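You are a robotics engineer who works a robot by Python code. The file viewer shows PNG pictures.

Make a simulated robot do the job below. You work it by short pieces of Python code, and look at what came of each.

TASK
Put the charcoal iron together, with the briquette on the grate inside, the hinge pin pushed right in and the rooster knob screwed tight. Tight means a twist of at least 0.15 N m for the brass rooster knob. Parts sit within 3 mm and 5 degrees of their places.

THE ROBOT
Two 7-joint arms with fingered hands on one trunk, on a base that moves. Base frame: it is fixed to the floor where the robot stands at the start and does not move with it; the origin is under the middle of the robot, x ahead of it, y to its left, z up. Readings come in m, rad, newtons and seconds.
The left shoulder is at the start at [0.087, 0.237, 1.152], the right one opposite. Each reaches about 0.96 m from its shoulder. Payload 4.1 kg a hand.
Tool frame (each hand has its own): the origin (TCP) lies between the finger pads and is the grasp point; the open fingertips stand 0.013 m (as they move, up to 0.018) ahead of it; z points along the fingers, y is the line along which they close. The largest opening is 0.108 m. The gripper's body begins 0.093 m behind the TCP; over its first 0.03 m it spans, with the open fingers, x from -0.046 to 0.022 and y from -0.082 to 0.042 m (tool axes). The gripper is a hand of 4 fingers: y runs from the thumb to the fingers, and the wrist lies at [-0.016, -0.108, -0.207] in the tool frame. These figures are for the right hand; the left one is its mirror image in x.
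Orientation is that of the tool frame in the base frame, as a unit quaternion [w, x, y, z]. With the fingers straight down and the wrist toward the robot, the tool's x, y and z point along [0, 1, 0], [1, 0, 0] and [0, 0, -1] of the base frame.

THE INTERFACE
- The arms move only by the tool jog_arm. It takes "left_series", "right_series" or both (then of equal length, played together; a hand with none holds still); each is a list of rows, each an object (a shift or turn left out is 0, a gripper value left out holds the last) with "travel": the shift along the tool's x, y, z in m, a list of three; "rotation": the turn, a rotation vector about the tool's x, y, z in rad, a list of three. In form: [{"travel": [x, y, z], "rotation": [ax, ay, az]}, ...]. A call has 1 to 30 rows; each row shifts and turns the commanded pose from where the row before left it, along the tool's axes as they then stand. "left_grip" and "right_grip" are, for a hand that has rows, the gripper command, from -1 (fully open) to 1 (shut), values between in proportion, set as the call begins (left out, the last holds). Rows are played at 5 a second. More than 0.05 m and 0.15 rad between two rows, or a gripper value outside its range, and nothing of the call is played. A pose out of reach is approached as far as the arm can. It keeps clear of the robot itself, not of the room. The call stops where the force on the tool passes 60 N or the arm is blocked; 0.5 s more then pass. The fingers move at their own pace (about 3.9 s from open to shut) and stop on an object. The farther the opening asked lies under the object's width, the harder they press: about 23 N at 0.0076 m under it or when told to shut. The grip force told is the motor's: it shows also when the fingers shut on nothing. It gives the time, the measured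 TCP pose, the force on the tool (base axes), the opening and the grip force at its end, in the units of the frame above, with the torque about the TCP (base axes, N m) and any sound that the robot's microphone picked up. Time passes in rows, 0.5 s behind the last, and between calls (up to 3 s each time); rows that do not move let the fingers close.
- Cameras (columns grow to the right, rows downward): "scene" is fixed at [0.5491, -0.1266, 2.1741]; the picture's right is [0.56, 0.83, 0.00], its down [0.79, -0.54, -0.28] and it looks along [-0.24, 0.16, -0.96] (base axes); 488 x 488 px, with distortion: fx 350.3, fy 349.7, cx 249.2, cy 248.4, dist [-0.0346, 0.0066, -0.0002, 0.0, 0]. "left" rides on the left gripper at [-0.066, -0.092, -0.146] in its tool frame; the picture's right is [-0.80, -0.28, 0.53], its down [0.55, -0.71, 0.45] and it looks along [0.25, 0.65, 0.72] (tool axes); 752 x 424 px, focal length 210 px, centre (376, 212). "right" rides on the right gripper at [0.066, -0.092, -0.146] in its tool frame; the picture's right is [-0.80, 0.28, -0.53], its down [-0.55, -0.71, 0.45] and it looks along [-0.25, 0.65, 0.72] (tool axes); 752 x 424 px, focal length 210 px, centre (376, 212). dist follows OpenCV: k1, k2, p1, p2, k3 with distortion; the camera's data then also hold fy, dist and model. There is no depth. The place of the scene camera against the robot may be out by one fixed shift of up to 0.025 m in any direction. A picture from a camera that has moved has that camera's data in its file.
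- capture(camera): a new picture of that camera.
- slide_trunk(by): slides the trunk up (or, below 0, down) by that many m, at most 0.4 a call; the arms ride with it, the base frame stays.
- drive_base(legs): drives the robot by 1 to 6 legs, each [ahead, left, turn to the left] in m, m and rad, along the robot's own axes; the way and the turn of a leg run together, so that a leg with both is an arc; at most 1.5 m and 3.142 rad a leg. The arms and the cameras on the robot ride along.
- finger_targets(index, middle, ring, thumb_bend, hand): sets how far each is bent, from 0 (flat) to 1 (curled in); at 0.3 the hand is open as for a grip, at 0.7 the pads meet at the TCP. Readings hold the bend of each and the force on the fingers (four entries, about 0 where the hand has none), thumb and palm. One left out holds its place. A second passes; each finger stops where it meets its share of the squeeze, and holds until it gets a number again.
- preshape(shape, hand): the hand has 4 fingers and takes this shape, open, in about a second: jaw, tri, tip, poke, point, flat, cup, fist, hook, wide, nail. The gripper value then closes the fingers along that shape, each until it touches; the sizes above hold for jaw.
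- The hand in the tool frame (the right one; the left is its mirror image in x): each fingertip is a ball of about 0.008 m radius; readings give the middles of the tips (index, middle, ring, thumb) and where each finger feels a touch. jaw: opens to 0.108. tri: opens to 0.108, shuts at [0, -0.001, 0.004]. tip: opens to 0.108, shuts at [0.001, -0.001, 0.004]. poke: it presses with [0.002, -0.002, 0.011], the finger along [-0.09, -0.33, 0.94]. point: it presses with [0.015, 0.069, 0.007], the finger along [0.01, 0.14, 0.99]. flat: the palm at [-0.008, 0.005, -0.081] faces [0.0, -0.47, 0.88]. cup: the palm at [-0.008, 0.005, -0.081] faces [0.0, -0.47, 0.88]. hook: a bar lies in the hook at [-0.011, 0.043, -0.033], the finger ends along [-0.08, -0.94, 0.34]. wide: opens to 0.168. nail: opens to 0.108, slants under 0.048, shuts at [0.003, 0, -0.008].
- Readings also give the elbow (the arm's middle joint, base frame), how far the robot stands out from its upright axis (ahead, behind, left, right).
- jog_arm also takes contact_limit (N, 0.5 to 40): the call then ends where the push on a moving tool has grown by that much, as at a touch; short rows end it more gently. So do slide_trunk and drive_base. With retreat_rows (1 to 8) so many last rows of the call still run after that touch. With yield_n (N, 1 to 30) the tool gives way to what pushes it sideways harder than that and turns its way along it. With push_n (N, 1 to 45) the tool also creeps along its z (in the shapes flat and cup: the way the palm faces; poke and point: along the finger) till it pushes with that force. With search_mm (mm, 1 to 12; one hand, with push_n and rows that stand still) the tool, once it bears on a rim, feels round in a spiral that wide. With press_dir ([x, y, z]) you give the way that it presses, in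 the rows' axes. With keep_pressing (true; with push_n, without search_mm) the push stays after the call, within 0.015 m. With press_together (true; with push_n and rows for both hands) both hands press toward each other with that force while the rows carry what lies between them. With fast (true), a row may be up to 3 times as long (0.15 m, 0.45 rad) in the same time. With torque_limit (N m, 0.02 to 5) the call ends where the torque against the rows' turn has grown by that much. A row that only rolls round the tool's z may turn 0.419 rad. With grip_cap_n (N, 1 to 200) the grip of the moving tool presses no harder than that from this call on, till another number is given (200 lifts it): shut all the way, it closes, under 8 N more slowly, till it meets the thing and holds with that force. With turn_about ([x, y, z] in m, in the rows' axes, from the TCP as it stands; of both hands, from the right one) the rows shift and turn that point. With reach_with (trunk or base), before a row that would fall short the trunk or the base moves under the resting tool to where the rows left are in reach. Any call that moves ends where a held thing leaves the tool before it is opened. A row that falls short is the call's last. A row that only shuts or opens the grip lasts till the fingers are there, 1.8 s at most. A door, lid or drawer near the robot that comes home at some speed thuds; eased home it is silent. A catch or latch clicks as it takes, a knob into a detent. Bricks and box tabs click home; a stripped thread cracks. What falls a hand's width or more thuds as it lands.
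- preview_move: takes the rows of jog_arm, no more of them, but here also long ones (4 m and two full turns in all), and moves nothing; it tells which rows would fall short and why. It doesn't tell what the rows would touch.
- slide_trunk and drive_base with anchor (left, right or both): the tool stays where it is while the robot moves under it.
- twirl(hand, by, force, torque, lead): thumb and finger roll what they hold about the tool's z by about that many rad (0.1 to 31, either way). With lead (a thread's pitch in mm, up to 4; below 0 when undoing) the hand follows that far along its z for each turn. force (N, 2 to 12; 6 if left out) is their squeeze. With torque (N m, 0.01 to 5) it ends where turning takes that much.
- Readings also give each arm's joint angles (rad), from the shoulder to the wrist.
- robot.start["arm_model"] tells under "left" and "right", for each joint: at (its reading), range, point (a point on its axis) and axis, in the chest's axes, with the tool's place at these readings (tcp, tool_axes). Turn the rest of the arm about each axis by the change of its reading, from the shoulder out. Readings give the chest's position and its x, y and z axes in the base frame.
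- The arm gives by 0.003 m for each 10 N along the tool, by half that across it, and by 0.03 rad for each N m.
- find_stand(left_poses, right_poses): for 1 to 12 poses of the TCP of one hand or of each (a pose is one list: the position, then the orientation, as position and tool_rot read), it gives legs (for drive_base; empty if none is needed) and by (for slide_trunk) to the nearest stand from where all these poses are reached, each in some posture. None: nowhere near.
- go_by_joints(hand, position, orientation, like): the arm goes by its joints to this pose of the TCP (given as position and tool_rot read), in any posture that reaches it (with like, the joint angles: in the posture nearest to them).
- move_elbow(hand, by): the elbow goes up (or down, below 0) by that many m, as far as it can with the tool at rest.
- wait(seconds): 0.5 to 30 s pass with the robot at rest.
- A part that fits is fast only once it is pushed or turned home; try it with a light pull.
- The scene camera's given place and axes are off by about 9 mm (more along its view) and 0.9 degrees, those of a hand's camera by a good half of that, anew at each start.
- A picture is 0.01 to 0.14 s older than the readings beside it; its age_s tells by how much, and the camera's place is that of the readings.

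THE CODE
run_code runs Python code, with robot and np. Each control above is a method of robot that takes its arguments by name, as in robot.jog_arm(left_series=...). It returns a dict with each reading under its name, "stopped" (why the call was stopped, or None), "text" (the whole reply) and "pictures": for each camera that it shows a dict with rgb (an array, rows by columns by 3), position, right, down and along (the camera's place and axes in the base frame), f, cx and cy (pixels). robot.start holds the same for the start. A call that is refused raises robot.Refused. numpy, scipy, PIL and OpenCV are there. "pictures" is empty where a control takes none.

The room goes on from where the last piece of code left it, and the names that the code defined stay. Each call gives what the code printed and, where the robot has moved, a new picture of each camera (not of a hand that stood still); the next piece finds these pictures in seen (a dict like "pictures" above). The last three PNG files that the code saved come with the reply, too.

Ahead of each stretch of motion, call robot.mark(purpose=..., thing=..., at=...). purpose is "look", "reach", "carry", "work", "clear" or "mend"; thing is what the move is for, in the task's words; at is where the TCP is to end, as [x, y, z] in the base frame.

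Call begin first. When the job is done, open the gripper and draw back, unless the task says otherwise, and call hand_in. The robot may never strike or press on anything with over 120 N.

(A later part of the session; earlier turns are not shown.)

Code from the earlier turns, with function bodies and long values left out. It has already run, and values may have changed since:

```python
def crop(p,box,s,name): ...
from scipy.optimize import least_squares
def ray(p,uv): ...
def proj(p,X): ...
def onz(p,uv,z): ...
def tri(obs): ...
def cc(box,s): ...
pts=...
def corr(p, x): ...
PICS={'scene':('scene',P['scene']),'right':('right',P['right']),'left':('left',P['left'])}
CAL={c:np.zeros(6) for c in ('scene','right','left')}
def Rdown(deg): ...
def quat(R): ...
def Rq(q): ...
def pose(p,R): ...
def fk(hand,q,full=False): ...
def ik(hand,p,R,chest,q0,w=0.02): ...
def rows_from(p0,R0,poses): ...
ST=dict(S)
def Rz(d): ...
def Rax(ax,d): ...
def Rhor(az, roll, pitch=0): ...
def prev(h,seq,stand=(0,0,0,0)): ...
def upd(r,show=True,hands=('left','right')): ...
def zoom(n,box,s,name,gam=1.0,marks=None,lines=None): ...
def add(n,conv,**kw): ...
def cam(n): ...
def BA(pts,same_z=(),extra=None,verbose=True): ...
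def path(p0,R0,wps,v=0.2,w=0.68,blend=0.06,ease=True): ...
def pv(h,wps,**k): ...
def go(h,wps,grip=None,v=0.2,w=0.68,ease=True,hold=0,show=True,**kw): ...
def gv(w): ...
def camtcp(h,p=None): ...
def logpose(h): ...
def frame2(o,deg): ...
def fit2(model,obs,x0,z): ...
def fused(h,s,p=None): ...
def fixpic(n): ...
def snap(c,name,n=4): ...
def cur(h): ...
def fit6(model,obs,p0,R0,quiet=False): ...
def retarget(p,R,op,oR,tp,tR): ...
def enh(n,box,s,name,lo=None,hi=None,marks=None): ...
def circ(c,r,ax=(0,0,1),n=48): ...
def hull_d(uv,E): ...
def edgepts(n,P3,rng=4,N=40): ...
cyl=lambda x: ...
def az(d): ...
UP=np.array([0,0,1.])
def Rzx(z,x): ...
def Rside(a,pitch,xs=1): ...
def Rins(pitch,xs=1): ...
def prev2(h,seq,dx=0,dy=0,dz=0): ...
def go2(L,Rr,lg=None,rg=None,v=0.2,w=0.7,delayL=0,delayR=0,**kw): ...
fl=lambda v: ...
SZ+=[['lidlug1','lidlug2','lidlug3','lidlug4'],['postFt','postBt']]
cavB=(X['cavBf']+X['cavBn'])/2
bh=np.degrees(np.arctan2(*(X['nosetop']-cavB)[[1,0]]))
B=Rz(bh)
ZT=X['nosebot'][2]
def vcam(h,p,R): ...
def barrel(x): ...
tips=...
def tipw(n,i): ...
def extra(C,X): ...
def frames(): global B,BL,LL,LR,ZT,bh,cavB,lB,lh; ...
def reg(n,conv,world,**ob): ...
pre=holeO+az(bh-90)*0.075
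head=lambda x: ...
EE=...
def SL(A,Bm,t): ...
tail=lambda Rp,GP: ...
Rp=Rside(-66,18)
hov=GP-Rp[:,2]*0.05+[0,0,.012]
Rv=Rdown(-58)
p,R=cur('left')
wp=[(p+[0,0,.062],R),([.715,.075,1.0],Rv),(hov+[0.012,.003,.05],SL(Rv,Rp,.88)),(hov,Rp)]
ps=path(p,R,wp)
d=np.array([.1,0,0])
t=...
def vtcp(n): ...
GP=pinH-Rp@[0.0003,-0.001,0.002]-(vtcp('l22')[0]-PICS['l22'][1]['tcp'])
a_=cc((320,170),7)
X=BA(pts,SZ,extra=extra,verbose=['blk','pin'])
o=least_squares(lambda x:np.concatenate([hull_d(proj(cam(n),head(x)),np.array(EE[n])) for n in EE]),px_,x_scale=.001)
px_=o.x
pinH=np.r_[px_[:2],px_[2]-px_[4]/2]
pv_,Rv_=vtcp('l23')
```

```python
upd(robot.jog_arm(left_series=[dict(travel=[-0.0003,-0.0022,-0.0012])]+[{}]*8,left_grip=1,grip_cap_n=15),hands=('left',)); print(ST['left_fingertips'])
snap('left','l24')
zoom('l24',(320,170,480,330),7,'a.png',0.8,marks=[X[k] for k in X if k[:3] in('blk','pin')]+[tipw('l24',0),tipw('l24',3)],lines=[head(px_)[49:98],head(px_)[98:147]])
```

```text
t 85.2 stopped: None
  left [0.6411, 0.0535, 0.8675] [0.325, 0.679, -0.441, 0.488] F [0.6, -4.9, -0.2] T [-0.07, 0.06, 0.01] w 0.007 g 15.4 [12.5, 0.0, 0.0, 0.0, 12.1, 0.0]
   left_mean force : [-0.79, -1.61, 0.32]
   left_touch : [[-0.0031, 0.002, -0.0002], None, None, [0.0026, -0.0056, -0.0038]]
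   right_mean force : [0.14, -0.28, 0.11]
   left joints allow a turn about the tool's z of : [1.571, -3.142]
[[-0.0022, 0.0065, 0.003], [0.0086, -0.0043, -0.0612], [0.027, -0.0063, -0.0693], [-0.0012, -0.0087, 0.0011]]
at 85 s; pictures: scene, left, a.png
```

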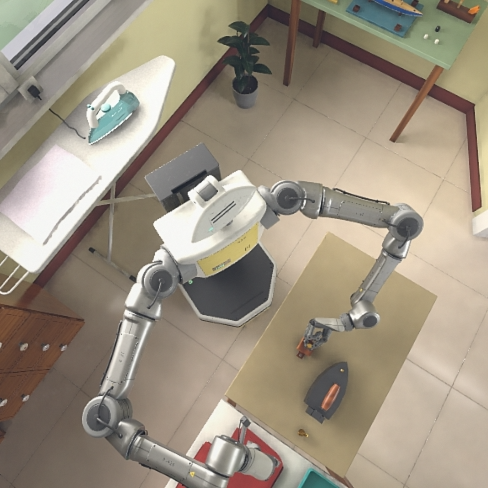

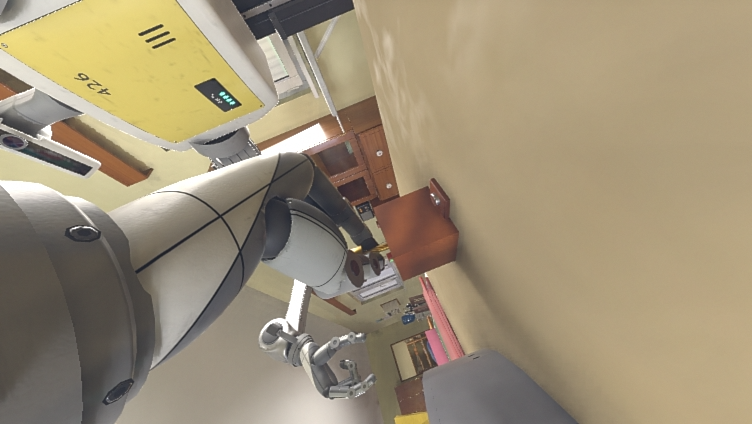

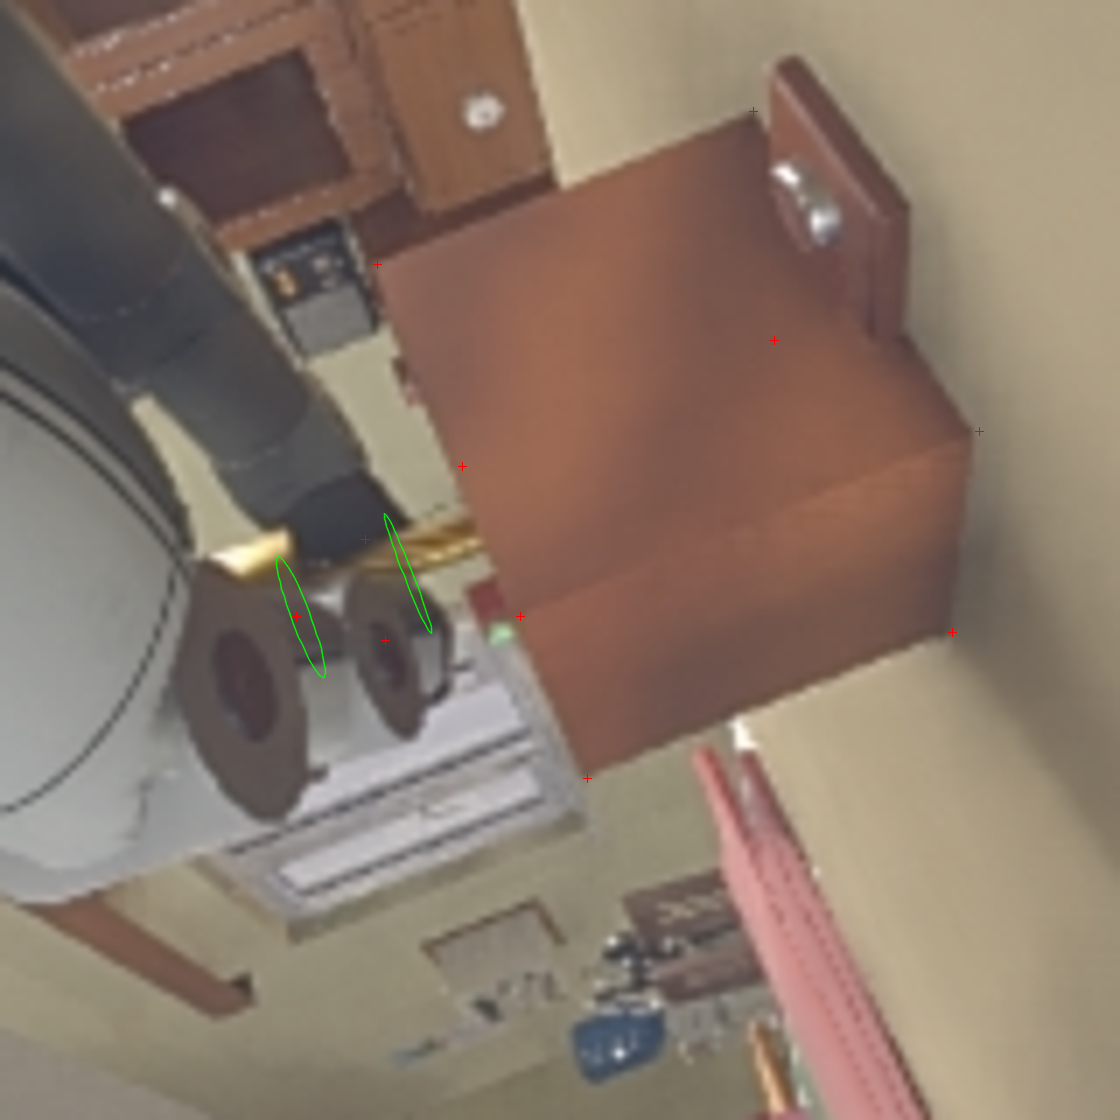

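```python
holeO=cavB+B@[-0.0171,-0.0292,0.0083]; OUT=az(bh-90); print(holeO,ZT)
def Rax_ins(roll=0): return Rzx(-OUT,-UP)@Rax([0,0,1],roll)
print(Rax_ins(0),Rax_ins(20),Rax_ins(-20))
for roll in (0,-20,-40):
    print(roll,robot.find_stand(left_poses=[pose(holeO+OUT*.08,Rax_ins(roll)),pose(holeO+OUT*.02,Rax_ins(roll))])['text'])
# own body
for nm,o in dict(col1=[('l2',(526,168)),('l3',(526,156))],col2=[('l2',(586,208)),('l3',(593,199)),('l4',(702,240)),('l5',(714,230))],col3=[('l2',(629,182)),('l3',(643,171))],
                 ch1=[('l22',(64,76)),('l23',(3,35))],ch2=[('l22',(275,126)),('l23',(262,108))],ch3=[('l22',(208,153)),('l23',(180,141))]).items():
    print(nm,*tri([(cam(n),u) for n,u in o]))
for n,uv in [('l2',(314,141)),('l2',(752,344)),('l7',(499,66)),('l7',(752,148)),('l11',(528,149)),('l11',(636,424)),('r12',(140,0)),('r12',(362,155))]: print('table',n,onz(cam(n),uv,ZT))
for n,uv in [('right',(258,300)),('right',(33,288))]: print('leg',onz(cam(n),uv,0.0))
zoom('l2',(440,0,752,290),4,'a.png',0.7); zoom('l22',(0,0,400,210),3,'b.png',0.8); zoom('right',(0,200,376,424),3,'c.png')
```

```text
[ 0.8638 -0.0507  0.869 ] 0.8008124341848954
[[ 0.      0.3556 -0.9346]
 [ 0.     -0.9346 -0.3556]
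 [-1.      0.      0.    ]] [[ 0.1216  0.3342 -0.9346]
 [-0.3197 -0.8783 -0.3556]
 [-0.9397  0.342   0.    ]] [[-0.1216  0.3342 -0.9346]
 [ 0.3197 -0.8783 -0.3556]
 [-0.9397 -0.342   0.    ]]
0 legs: [[0.225, 0.0, 0.0], [0.0, 0.0, -0.524]]
by: -0.1
-20 legs: [[0.225, 0.0, 0.0], [0.0, 0.0, -0.524]]
by: -0.1
-40 legs: [[0.225, 0.0, 0.0], [0.0, 0.0, -0.524]]
by: -0.1
col1 [ 0.0651 -0.1183  0.2523] [array([-0.5, -0.1]), array([0.5, 0.1])]
col2 [0.0714 0.1246 0.2719] [array([-0.4,  0.6]), array([ 0.3, -0.5]), array([ 0.6, -0.5]), array([-0.5,  0.5])]
col3 [-0.0939  0.1071  0.2155] [array([0.7, 0.7]), array([-0.6, -0.6])]
ch1 [0.1941 0.0899 1.2272] [array([ 2. , -4.3]), array([-1.8,  3.8])]
ch2 [ 0.1083 -0.2255  1.0552] [array([ 2.3, -3.7]), array([-2.2,  3.5])]
ch3 [ 0.2132 -0.1282  1.2092] [array([-0.1,  0.2]), array([ 0.1, -0.2])]
table l2 [ 0.6117 -0.2912  0.8008]
table l2 [0.328  0.3987 0.8008]
table l7 [ 0.6117 -0.2874  0.8008]
table l7 [ 0.5002 -0.0225  0.8008]
table l11 [0.7849 0.5943 0.8008]
table l11 [0.8986 0.314  0.8008]
table r12 [0.8916 0.334  0.8008]
table r12 [ 1.094  -0.0994  0.8008]
leg [ 0.6206 -0.2405  0.    ]
leg [0.3862 0.3688 0.    ]
at 85 s; pictures: scene, a.png, b.png, c.png
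```

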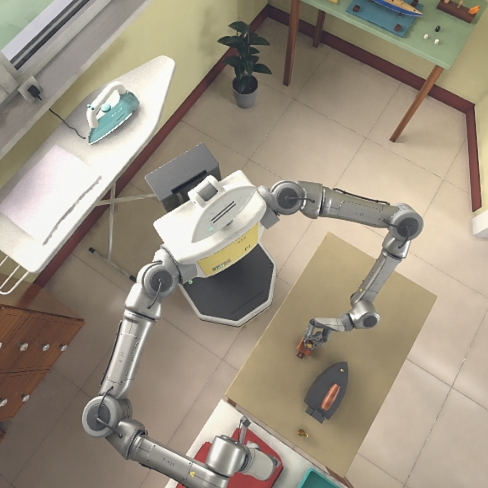

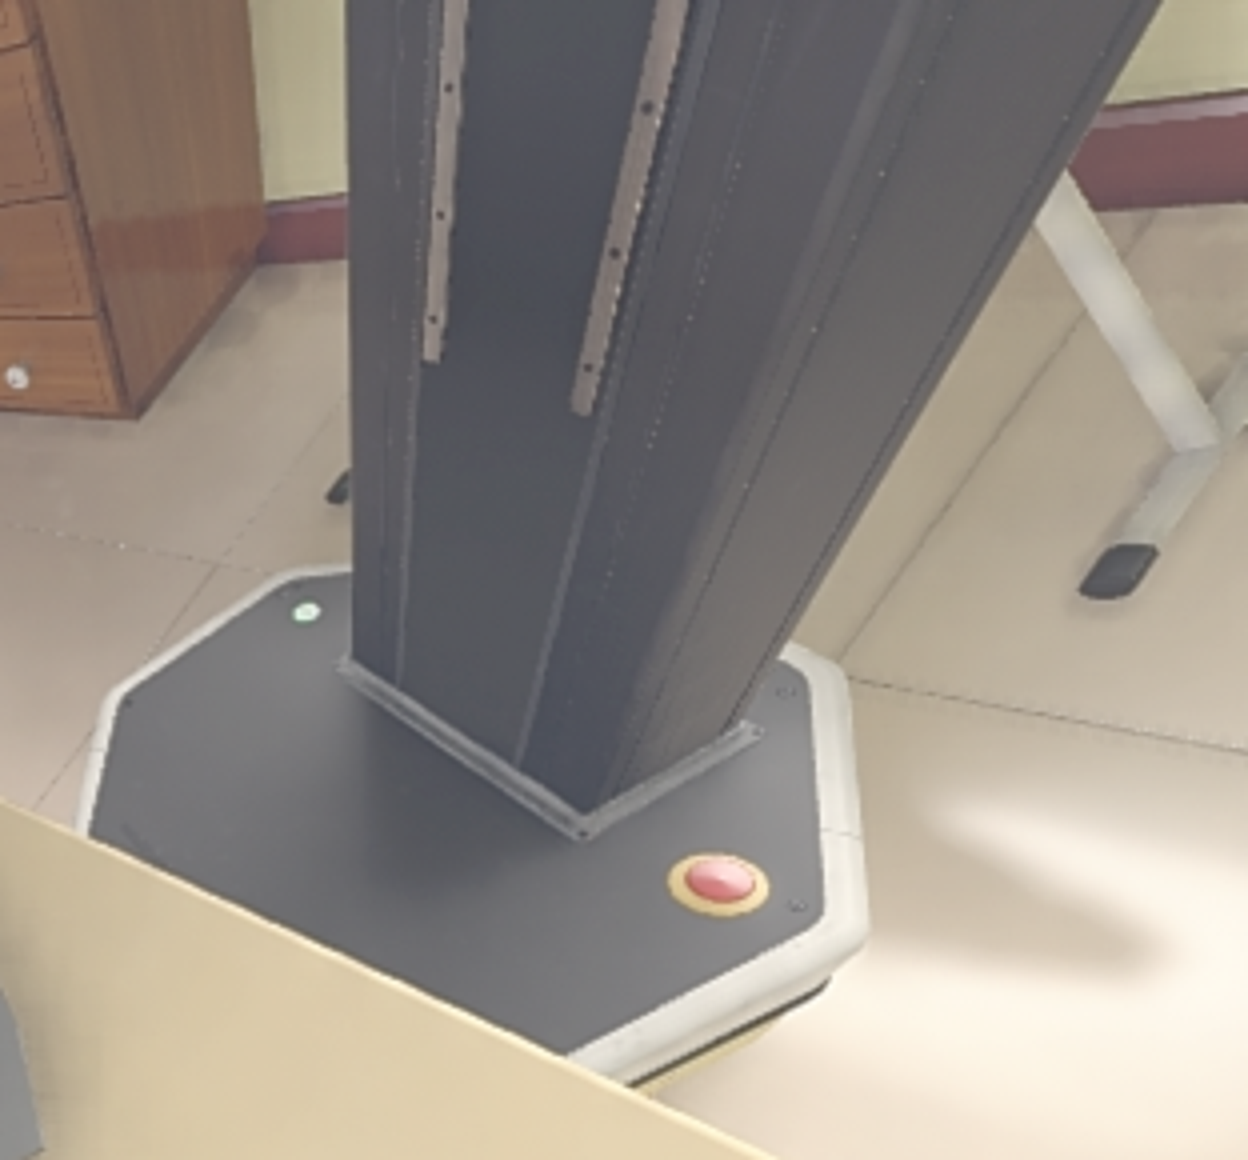

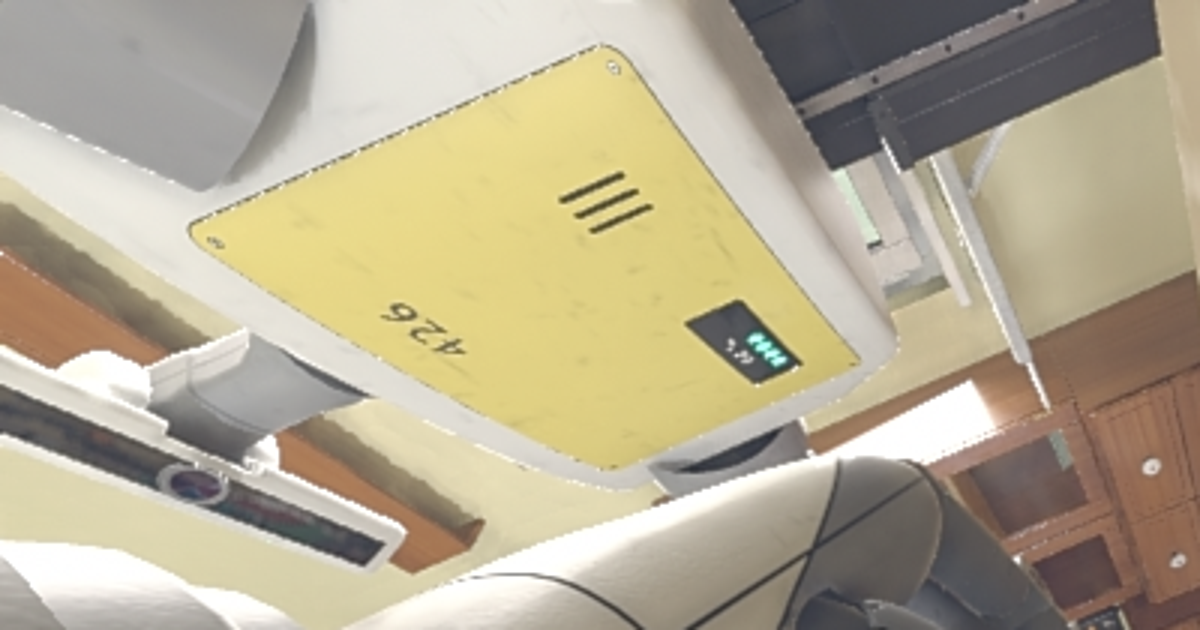

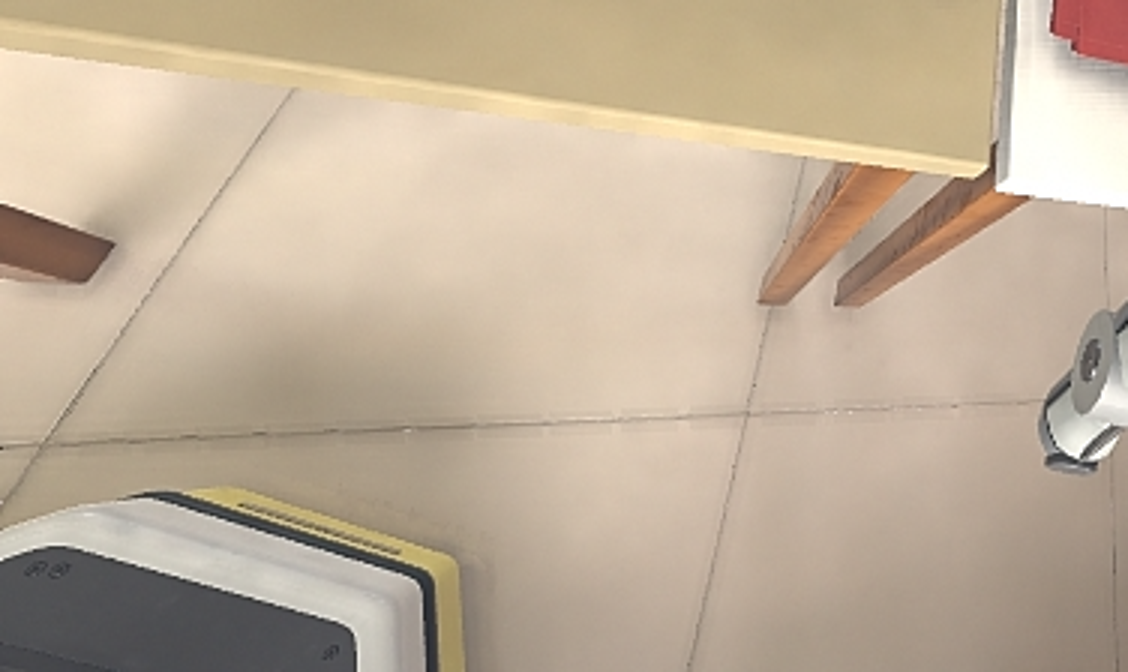

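```python
z_=cc((440,0),4)
for u in [(280,572),(105,695),(870,940),(845,665),(830,985)]: print(onz(cam('l2'),z_(*u),0.25)-[.119,0,0],onz(cam('l2'),z_(*u),0.17)-[.119,0,0])
print('yellow',*tri([(cam('l2'),(203,162)),(cam('l4'),(244,101)),(cam('l7'),(247,46))]))
print(ST['right_elbow'],ST['robot x, y, heading'])
def emu(stand,p,R):
    x,y,hd,dz=stand; M=Rz(-hd); return M@(np.array(p)-[x,y,dz])+[.119,0,0],M@R
Rt=Rdown(-69); p,R=cur('left'); top=pinH+[0,0,.05]
for st in [(.33,0,-25,0),(.33,0,-25,-.08),(.31,0,-30,0),(.31,0,-30,-.08),(.33,0,-35,0),(.33,0,-35,-.08),(.30,0,-40,0),(.33,0,-15,-.08)]:
  for roll in (0,-20):
    Rf=Rax_ins(roll)
    seq=[(p-R[:,2]*.03+[0,0,.02],R),(top,Rt),(pinH,Rt),(pinH+[0,0,.16],Rt)]+[emu(st,holeO+OUT*.095+[0,0,.05],Rf),emu(st,holeO+OUT*.095,Rf),emu(st,holeO+OUT*.015,Rf)]
    print(st,roll,prev2('left',seq)[:150])
```

```text
[-0.1026 -0.2618  0.25  ] [-0.1442 -0.3216  0.17  ]
[ 0.1112 -0.2607  0.25  ] [ 0.0905 -0.3204  0.17  ]
[-0.1062  0.2639  0.25  ] [-0.1481  0.2553  0.17  ]
[-0.2624  0.1073  0.25  ] [-0.3195  0.0835  0.17  ]
[-0.0685  0.2758  0.25  ] [-0.1068  0.2684  0.17  ]
yellow [0.4815 0.2848 1.0322] [array([91.7, 33.4]), array([13.5,  2.7]), array([-120.5,   35.4])]
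[0.4529, -0.5339, 1.1563] [0.119, -0.0007, -0.001]
(0.33, 0, -25, 0) 0 every row is in reach
(0.33, 0, -25, 0) -20 every row is in reach
(0.33, 0, -25, -0.08) 0 every row is in reach
(0.33, 0, -25, -0.08) -20 every row is in reach
(0.31, 0, -30, 0) 0 every row is in reach
(0.31, 0, -30, 0) -20 every row is in reach
(0.31, 0, -30, -0.08) 0 every row is in reach
(0.31, 0, -30, -0.08) -20 every row is in reach
(0.33, 0, -35, 0) 0 every row is in reach
(0.33, 0, -35, 0) -20 every row is in reach
(0.33, 0, -35, -0.08) 0 every row is in reach
(0.33, 0, -35, -0.08) -20 every row is in reach
(0.3, 0, -40, 0) 0 every row is in reach
(0.3, 0, -40, 0) -20 every row is in reach
(0.33, 0, -15, -0.08) 0 every row is in reach
(0.33, 0, -15, -0.08) -20 every row is in reach
at 85 s; pictures: scene
```

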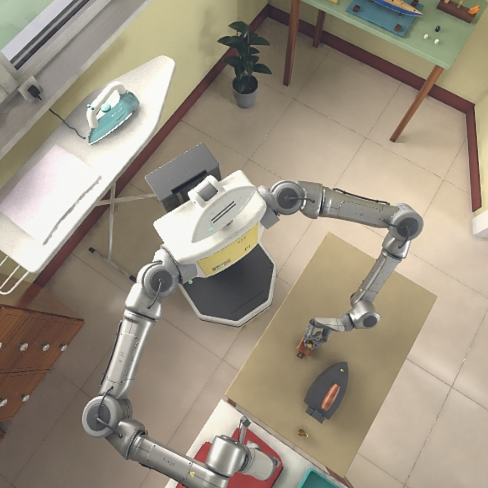

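```python
print('yellow',*tri([(cam('l2'),(125,102)),(cam('l4'),(177,20)),(cam('r7'),(635,62))]))
Rf=Rax_ins(-35); st=(.32,0,-22,0)
seq=[(p-R[:,2]*.03+[0,0,.02],R),(top,Rt),(pinH,Rt),(pinH+[0,0,.16],Rt)]+[emu(st,holeO+OUT*.095+[0,0,.05],Rf),emu(st,holeO+OUT*.11,Rf),emu(st,holeO+OUT*.01,Rf)]
t=prev2('left',seq); print(t)
hz=az(-66)
wp=[(p-hz*.022+[0,0,.018],SL(R,Rt,.05)),(pinH+[0,0,.055]-hz*.012,SL(R,Rt,.5)),(pinH+[0,0,.05],Rt)]
if t.startswith('every') and pv('left',wp):
    robot.mark(purpose='mend',thing='hinge pin',at=fl(pinH+[0,0,.006]))
    upd(robot.jog_arm(left_series=[{}],left_grip=gv(0.036)),hands=('left',))
    snap('left','l25')
    if max(ST['left_finger forces'])<0.6:
        go('left',wp,v=0.1); print(ST['left_joint angles'])
        upd(robot.preshape(shape='tri',hand='left'),hands=('left',)); logpose('left')
        snap('left','l26')
        zoom('l26',(320,200,480,360),7,'a.png',0.8,marks=[X[k] for k in X if k[:3] in('blk','pin')],lines=[head(px_)[49:98],head(px_)[98:147]])
```

```text
yellow [ 1.5492 -1.4539  1.2626] [array([ 0.4, -1.2]), array([-1. ,  1.7]), array([0.4, 0.4])]
every row is in reach
16 rows: every row is in reach
t 87.4 stopped: None
  left [0.6406, 0.054, 0.8687] [0.324, 0.679, -0.442, 0.489] F [0.6, -0.1, 0.6] T [0.04, 0.01, -0.01] w 0.0368 g 0.1 [0.0, 0.0, 0.1, 0.1, 0.0, 0.0]
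   left_mean force : [-0.14, -1.42, -1.04]
   right_mean force : [-0.05, 0.02, 0.03]
   left joints allow a turn about the tool's z of : [1.571, -3.142]
t 91.2 stopped: None
  left [0.6419, 0.0553, 0.9193] [0.001, 0.983, 0.186, 0.0] F [-0.3, 0.6, -0.7] T [-0.03, -0.02, 0.02] w 0.0363 g 0.0 [0.0, 0.0, 0.1, 0.1, 0.1, 0.0]
   left joints allow a turn about the tool's z of : [0.175, -2.269]
[1.733, 1.068, -1.909, 2.297, 1.07, -0.442, 0.667]
t 92.2 stopped: None
  left [0.642, 0.0552, 0.9192] [0.001, 0.983, 0.185, 0.001] F [-1.2, 0.0, -0.1] T [0.0, -0.04, -0.02] w 0.0995 g 0.2 [0.0, 0.0, 0.0, 0.0, 0.0, 0.1]
   cam in tool [-0.0646 -0.0949 -0.1464] fk-tcp [-0.0031  0.0015  0.0029] chest [ 0.124  -0.      1.1438]
at 92 s; pictures: scene, left, a.png
```

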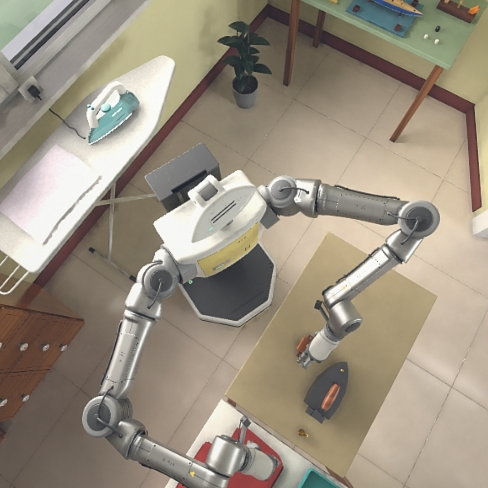

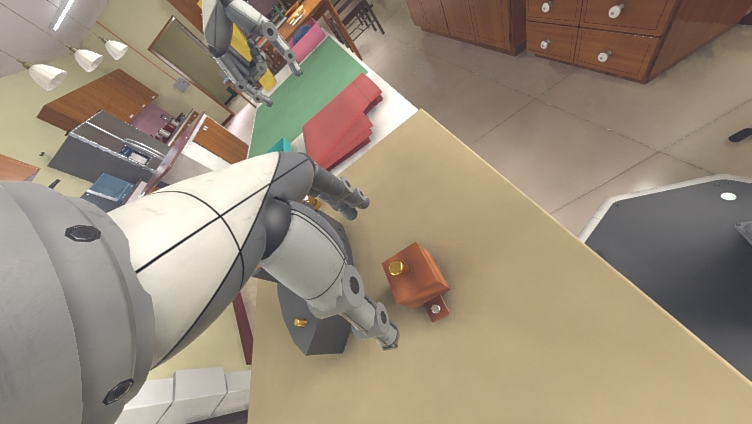

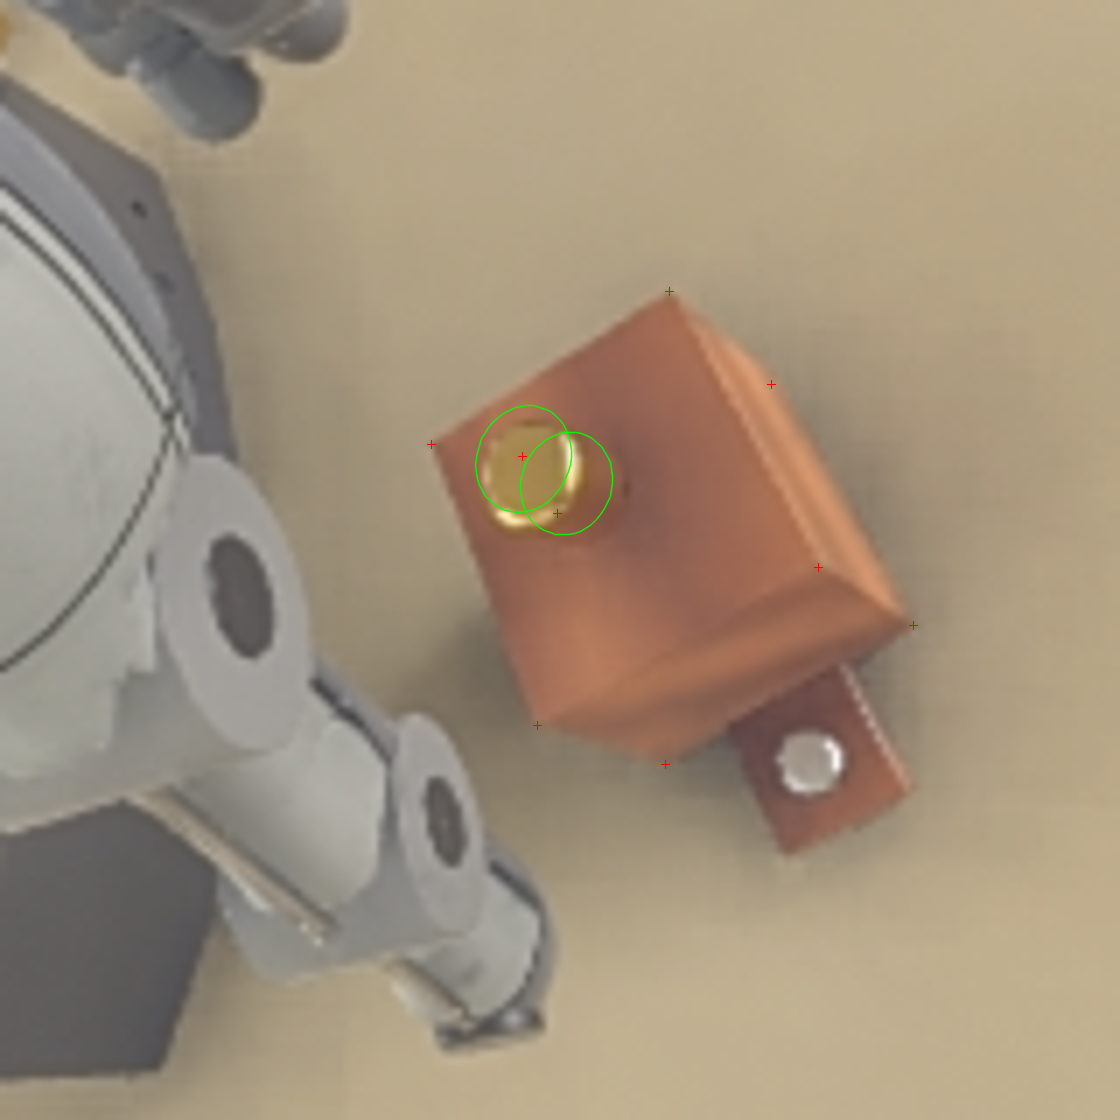

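```python
a_=cc((320,200),7)
reg('l26',a_,X,blk4=(670,292),blk3=(431,444),blk2=(538,724),blkb1=(913,623),blkb2=(666,764),blk1=(820,568))
dv=vtcp('l26')[0]-PICS['l26'][1]['tcp']; print(dv,'head now',onz(cam('l26'),a_(529,474),px_[2]))
hc=np.mean([X['blk%d'%i] for i in (1,2,3,4)],0)
GP=np.r_[hc[:2],pinH[2]]-Rt@[0.0006,0.0006,0.005]-dv; print(GP)
go('left',[(GP,Rt)],grip=gv(0.028),v=0.05); snap('left','l27'); print(ST['left_fingertips'])
zoom('l27',(320,170,480,330),7,'a.png',0.8,marks=[X[k] for k in X if k[:3] in('blk',)]+[tipw('l27',i) for i in (0,1,3)])
```

```text
reg l26 [-0.0001  0.     -0.0001 -0.0002  0.0001  0.0002] [-0.  -0.1  0.1 -0.  -0.   0.1  0.1  0.2  0.  -0.1 -0.2 -0.1]
[0.0001 0.0001 0.0001] head now [0.6402 0.0577 0.8765]
[0.639  0.0552 0.8733]
t 94.1 stopped: None
  left [0.639, 0.0541, 0.8729] [0.001, 0.983, 0.185, 0.001] F [-0.3, 1.3, 0.0] T [-0.01, 0.0, 0.02] w 0.0286 g 0.1 [0.1, 0.0, 0.1, 0.1, 0.0, 0.0]
   left joints allow a turn about the tool's z of : [0.175, -2.269]
[[-0.0091, 0.0184, 0.0044], [0.0087, 0.0209, 0.004], [0.0271, -0.0077, -0.0619], [0.0016, -0.0209, 0.0021]]
at 94 s; pictures: scene, left, a.png
```

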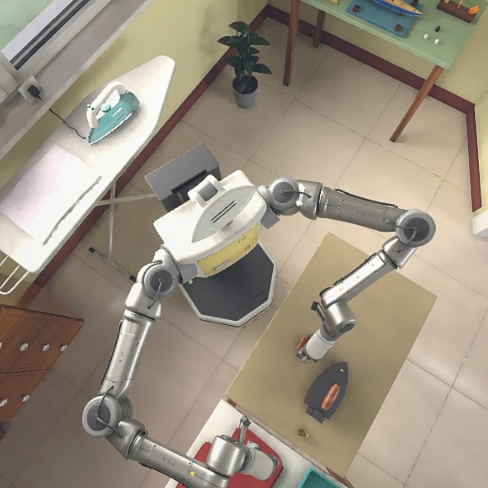

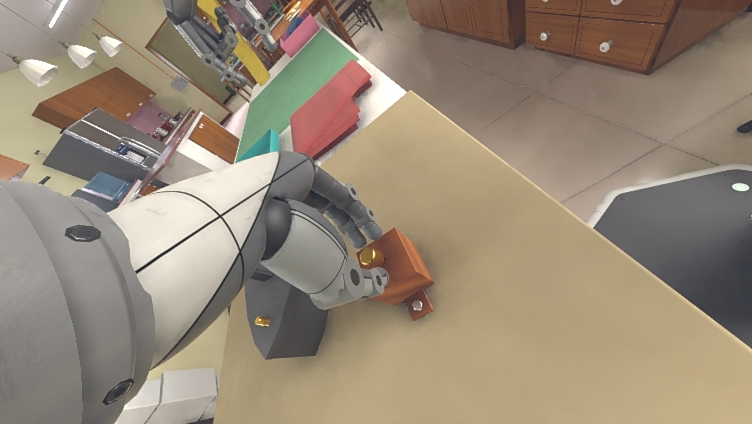

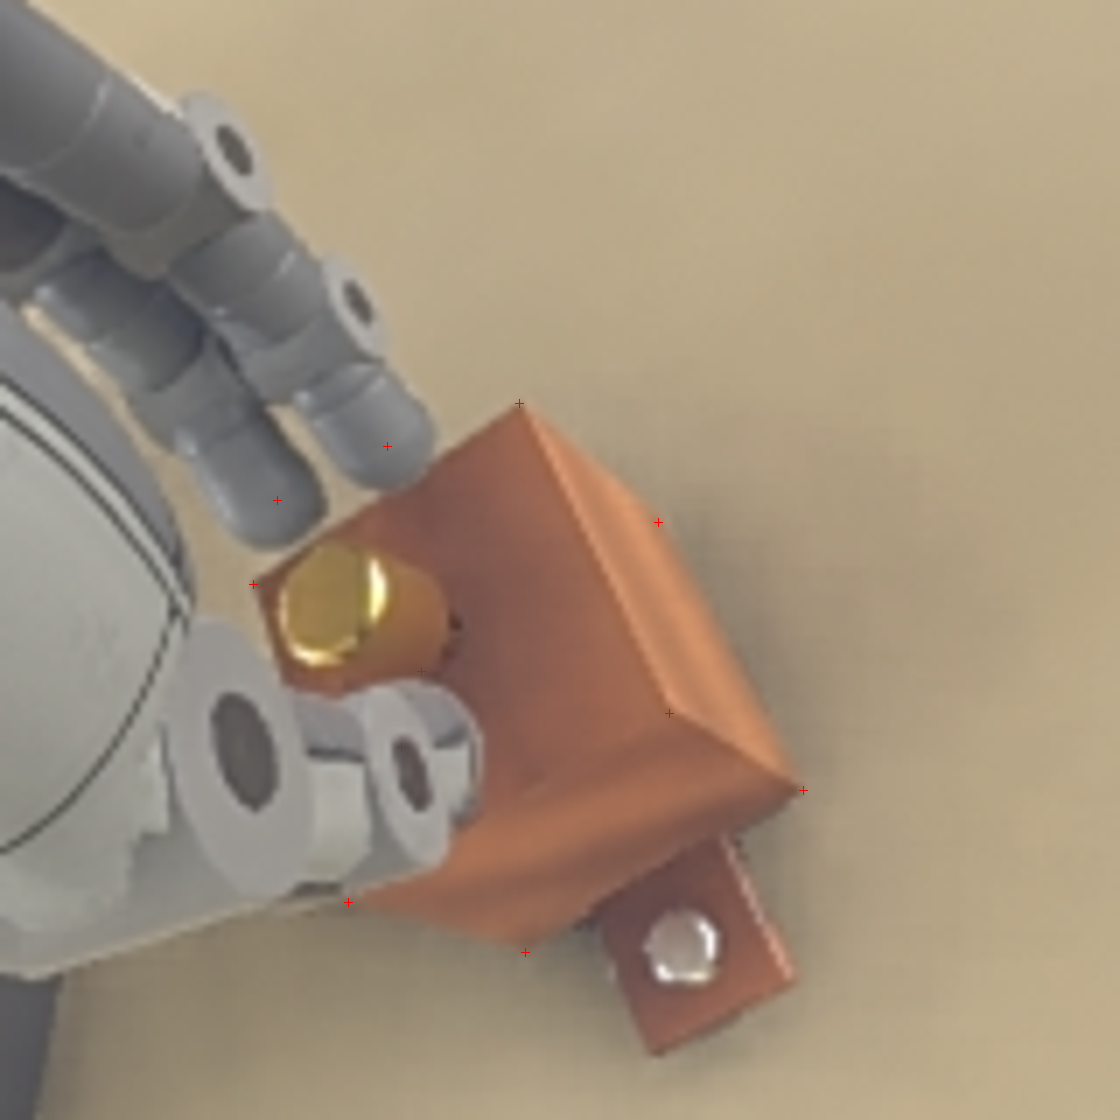

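```python
a_=cc((320,170),7)
reg('l27',a_,X,blk4=(520,402),blk3=(253,582),blkb1=(802,787),blkb2=(525,949),blk1=(669,712))
pv_,Rv_=vtcp('l27'); print('head top in tool',Rv_.T@(onz(cam('l27'),a_(331,605),px_[2])-pv_),'hole',Rv_.T@(hc-pv_))
upd(robot.jog_arm(left_series=[{}]*9,left_grip=1,grip_cap_n=7.5),hands=('left',)); print(ST['left_fingertips'])
snap('left','l28')
zoom('l28',(320,170,480,330),7,'a.png',0.8,marks=[X[k] for k in X if k[:3] in('blk',)]+[tipw('l28',i) for i in (0,1,3)])
```

```text
reg l27 [ 0.      0.0001 -0.0002 -0.0006  0.0003 -0.0001] [-0.1 -0.   0.1  0.   0.2  0.1 -0.   0.1 -0.1 -0.1]
head top in tool [ 0.002  -0.0029 -0.0036] hole [0.001  0.0002 0.0227]
t 97.0 stopped: None
  left [0.639, 0.0542, 0.8731] [0.001, 0.983, 0.185, 0.001] F [-0.7, 0.0, -0.3] T [0.01, -0.01, -0.01] w 0.0073 g 5.3 [1.7, 2.8, 0.0, 0.1, 4.2, 0.1]
   left_mean force : [-0.02, 0.08, 0.2]
   left_touch : [[-0.0045, 0.004, 0.0033], [0.0052, 0.0065, 0.0057], None, [0.001, -0.007, 0.0033]]
   right_mean force : [-0.02, -0.12, 0.01]
   left joints allow a turn about the tool's z of : [0.175, -2.269]
[[-0.0103, 0.0074, 0.0037], [0.0096, 0.012, 0.0055], [0.0263, -0.0064, -0.0698], [-0.0005, -0.0141, 0.003]]
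at 97 s; pictures: scene, left, a.png
```

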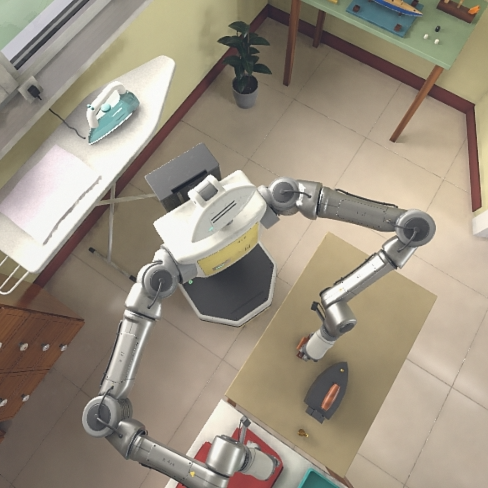

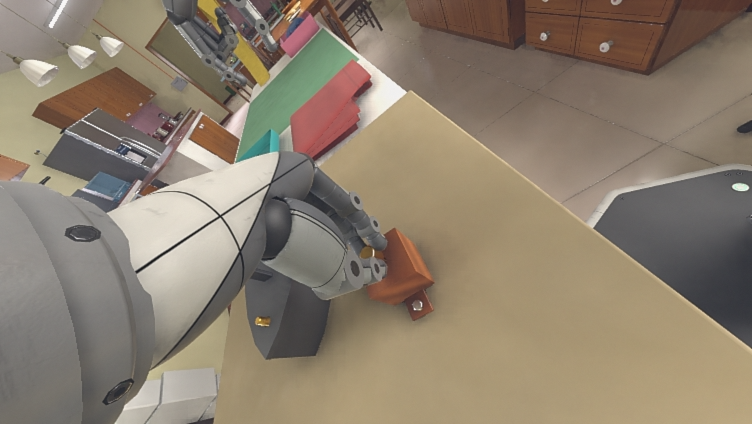

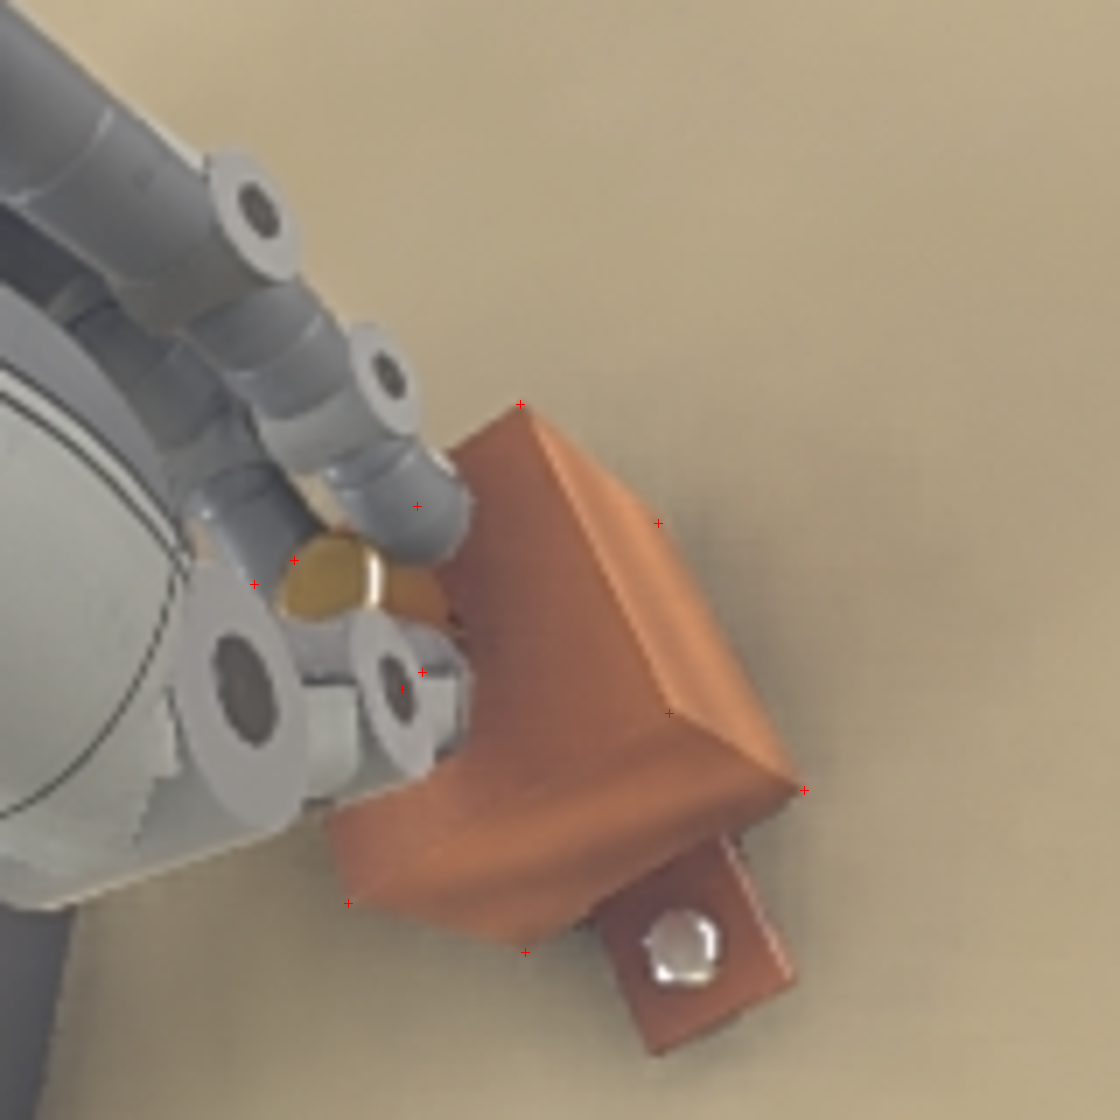

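```python
p,R=cur('left')
robot.mark(purpose='carry',thing='hinge pin',at=fl(holeO+OUT*.08))
r_=go('left',[(p+[0,0,.028],R)],v=0.03,grip_cap_n=10); print(ST['left_fingertips']); snap('left','l29')
zoom('l29',(330,200,460,330),9,'a.png',0.8)
ff=ST['left_finger forces']
if not r_['stopped'] and ff[0]>1 and ff[1]>1 and ff[4]>3 and ST['left_fingertips'][1][0]-ST['left_fingertips'][0][0]<0.0235:
    r_=go('left',[(p+[0,0,.065],R)],v=0.05); print(ST['left_fingertips']); snap('left','l30'); snap('right','r17')
    zoom('l30',(330,200,460,330),9,'b.png',0.8)
```

```text
t 98.9 stopped: None
  left [0.6385, 0.0528, 0.9003] [0.001, 0.983, 0.185, 0.001] F [0.6, 0.4, -0.4] T [-0.02, -0.02, -0.03] w 0.006 g 6.8 [2.5, 4.9, 0.0, 0.0, 6.7, 0.1]
   left_touch : [[-0.0055, 0.0041, 0.0042], [0.0056, 0.0059, 0.0037], None, [0.0013, -0.008, 0.0033]]
   left joints allow a turn about the tool's z of : [0.175, -2.269]
[[-0.0103, 0.0074, 0.0037], [0.0101, 0.011, 0.0047], [0.0268, -0.0054, -0.0705], [-0.0005, -0.0141, 0.003]]
t 100.6 stopped: None
  left [0.64, 0.0548, 0.9391] [0.002, 0.983, 0.185, 0.001] F [-0.1, 0.0, -1.2] T [-0.01, 0.0, -0.04] w 0.006 g 6.6 [2.7, 5.0, 0.0, 0.0, 6.7, 0.0]
   left_touch : [[-0.0051, 0.0037, 0.0046], [0.0055, 0.006, 0.0044], None, [0.0006, -0.0074, 0.0027]]
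   left joints allow a turn about the tool's z of : [0.0, -2.269]
[[-0.0103, 0.0074, 0.0037], [0.0101, 0.011, 0.0047], [0.0268, -0.0054, -0.0705], [-0.0005, -0.0141, 0.003]]
at 101 s; pictures: scene, left, a.png, b.png
```

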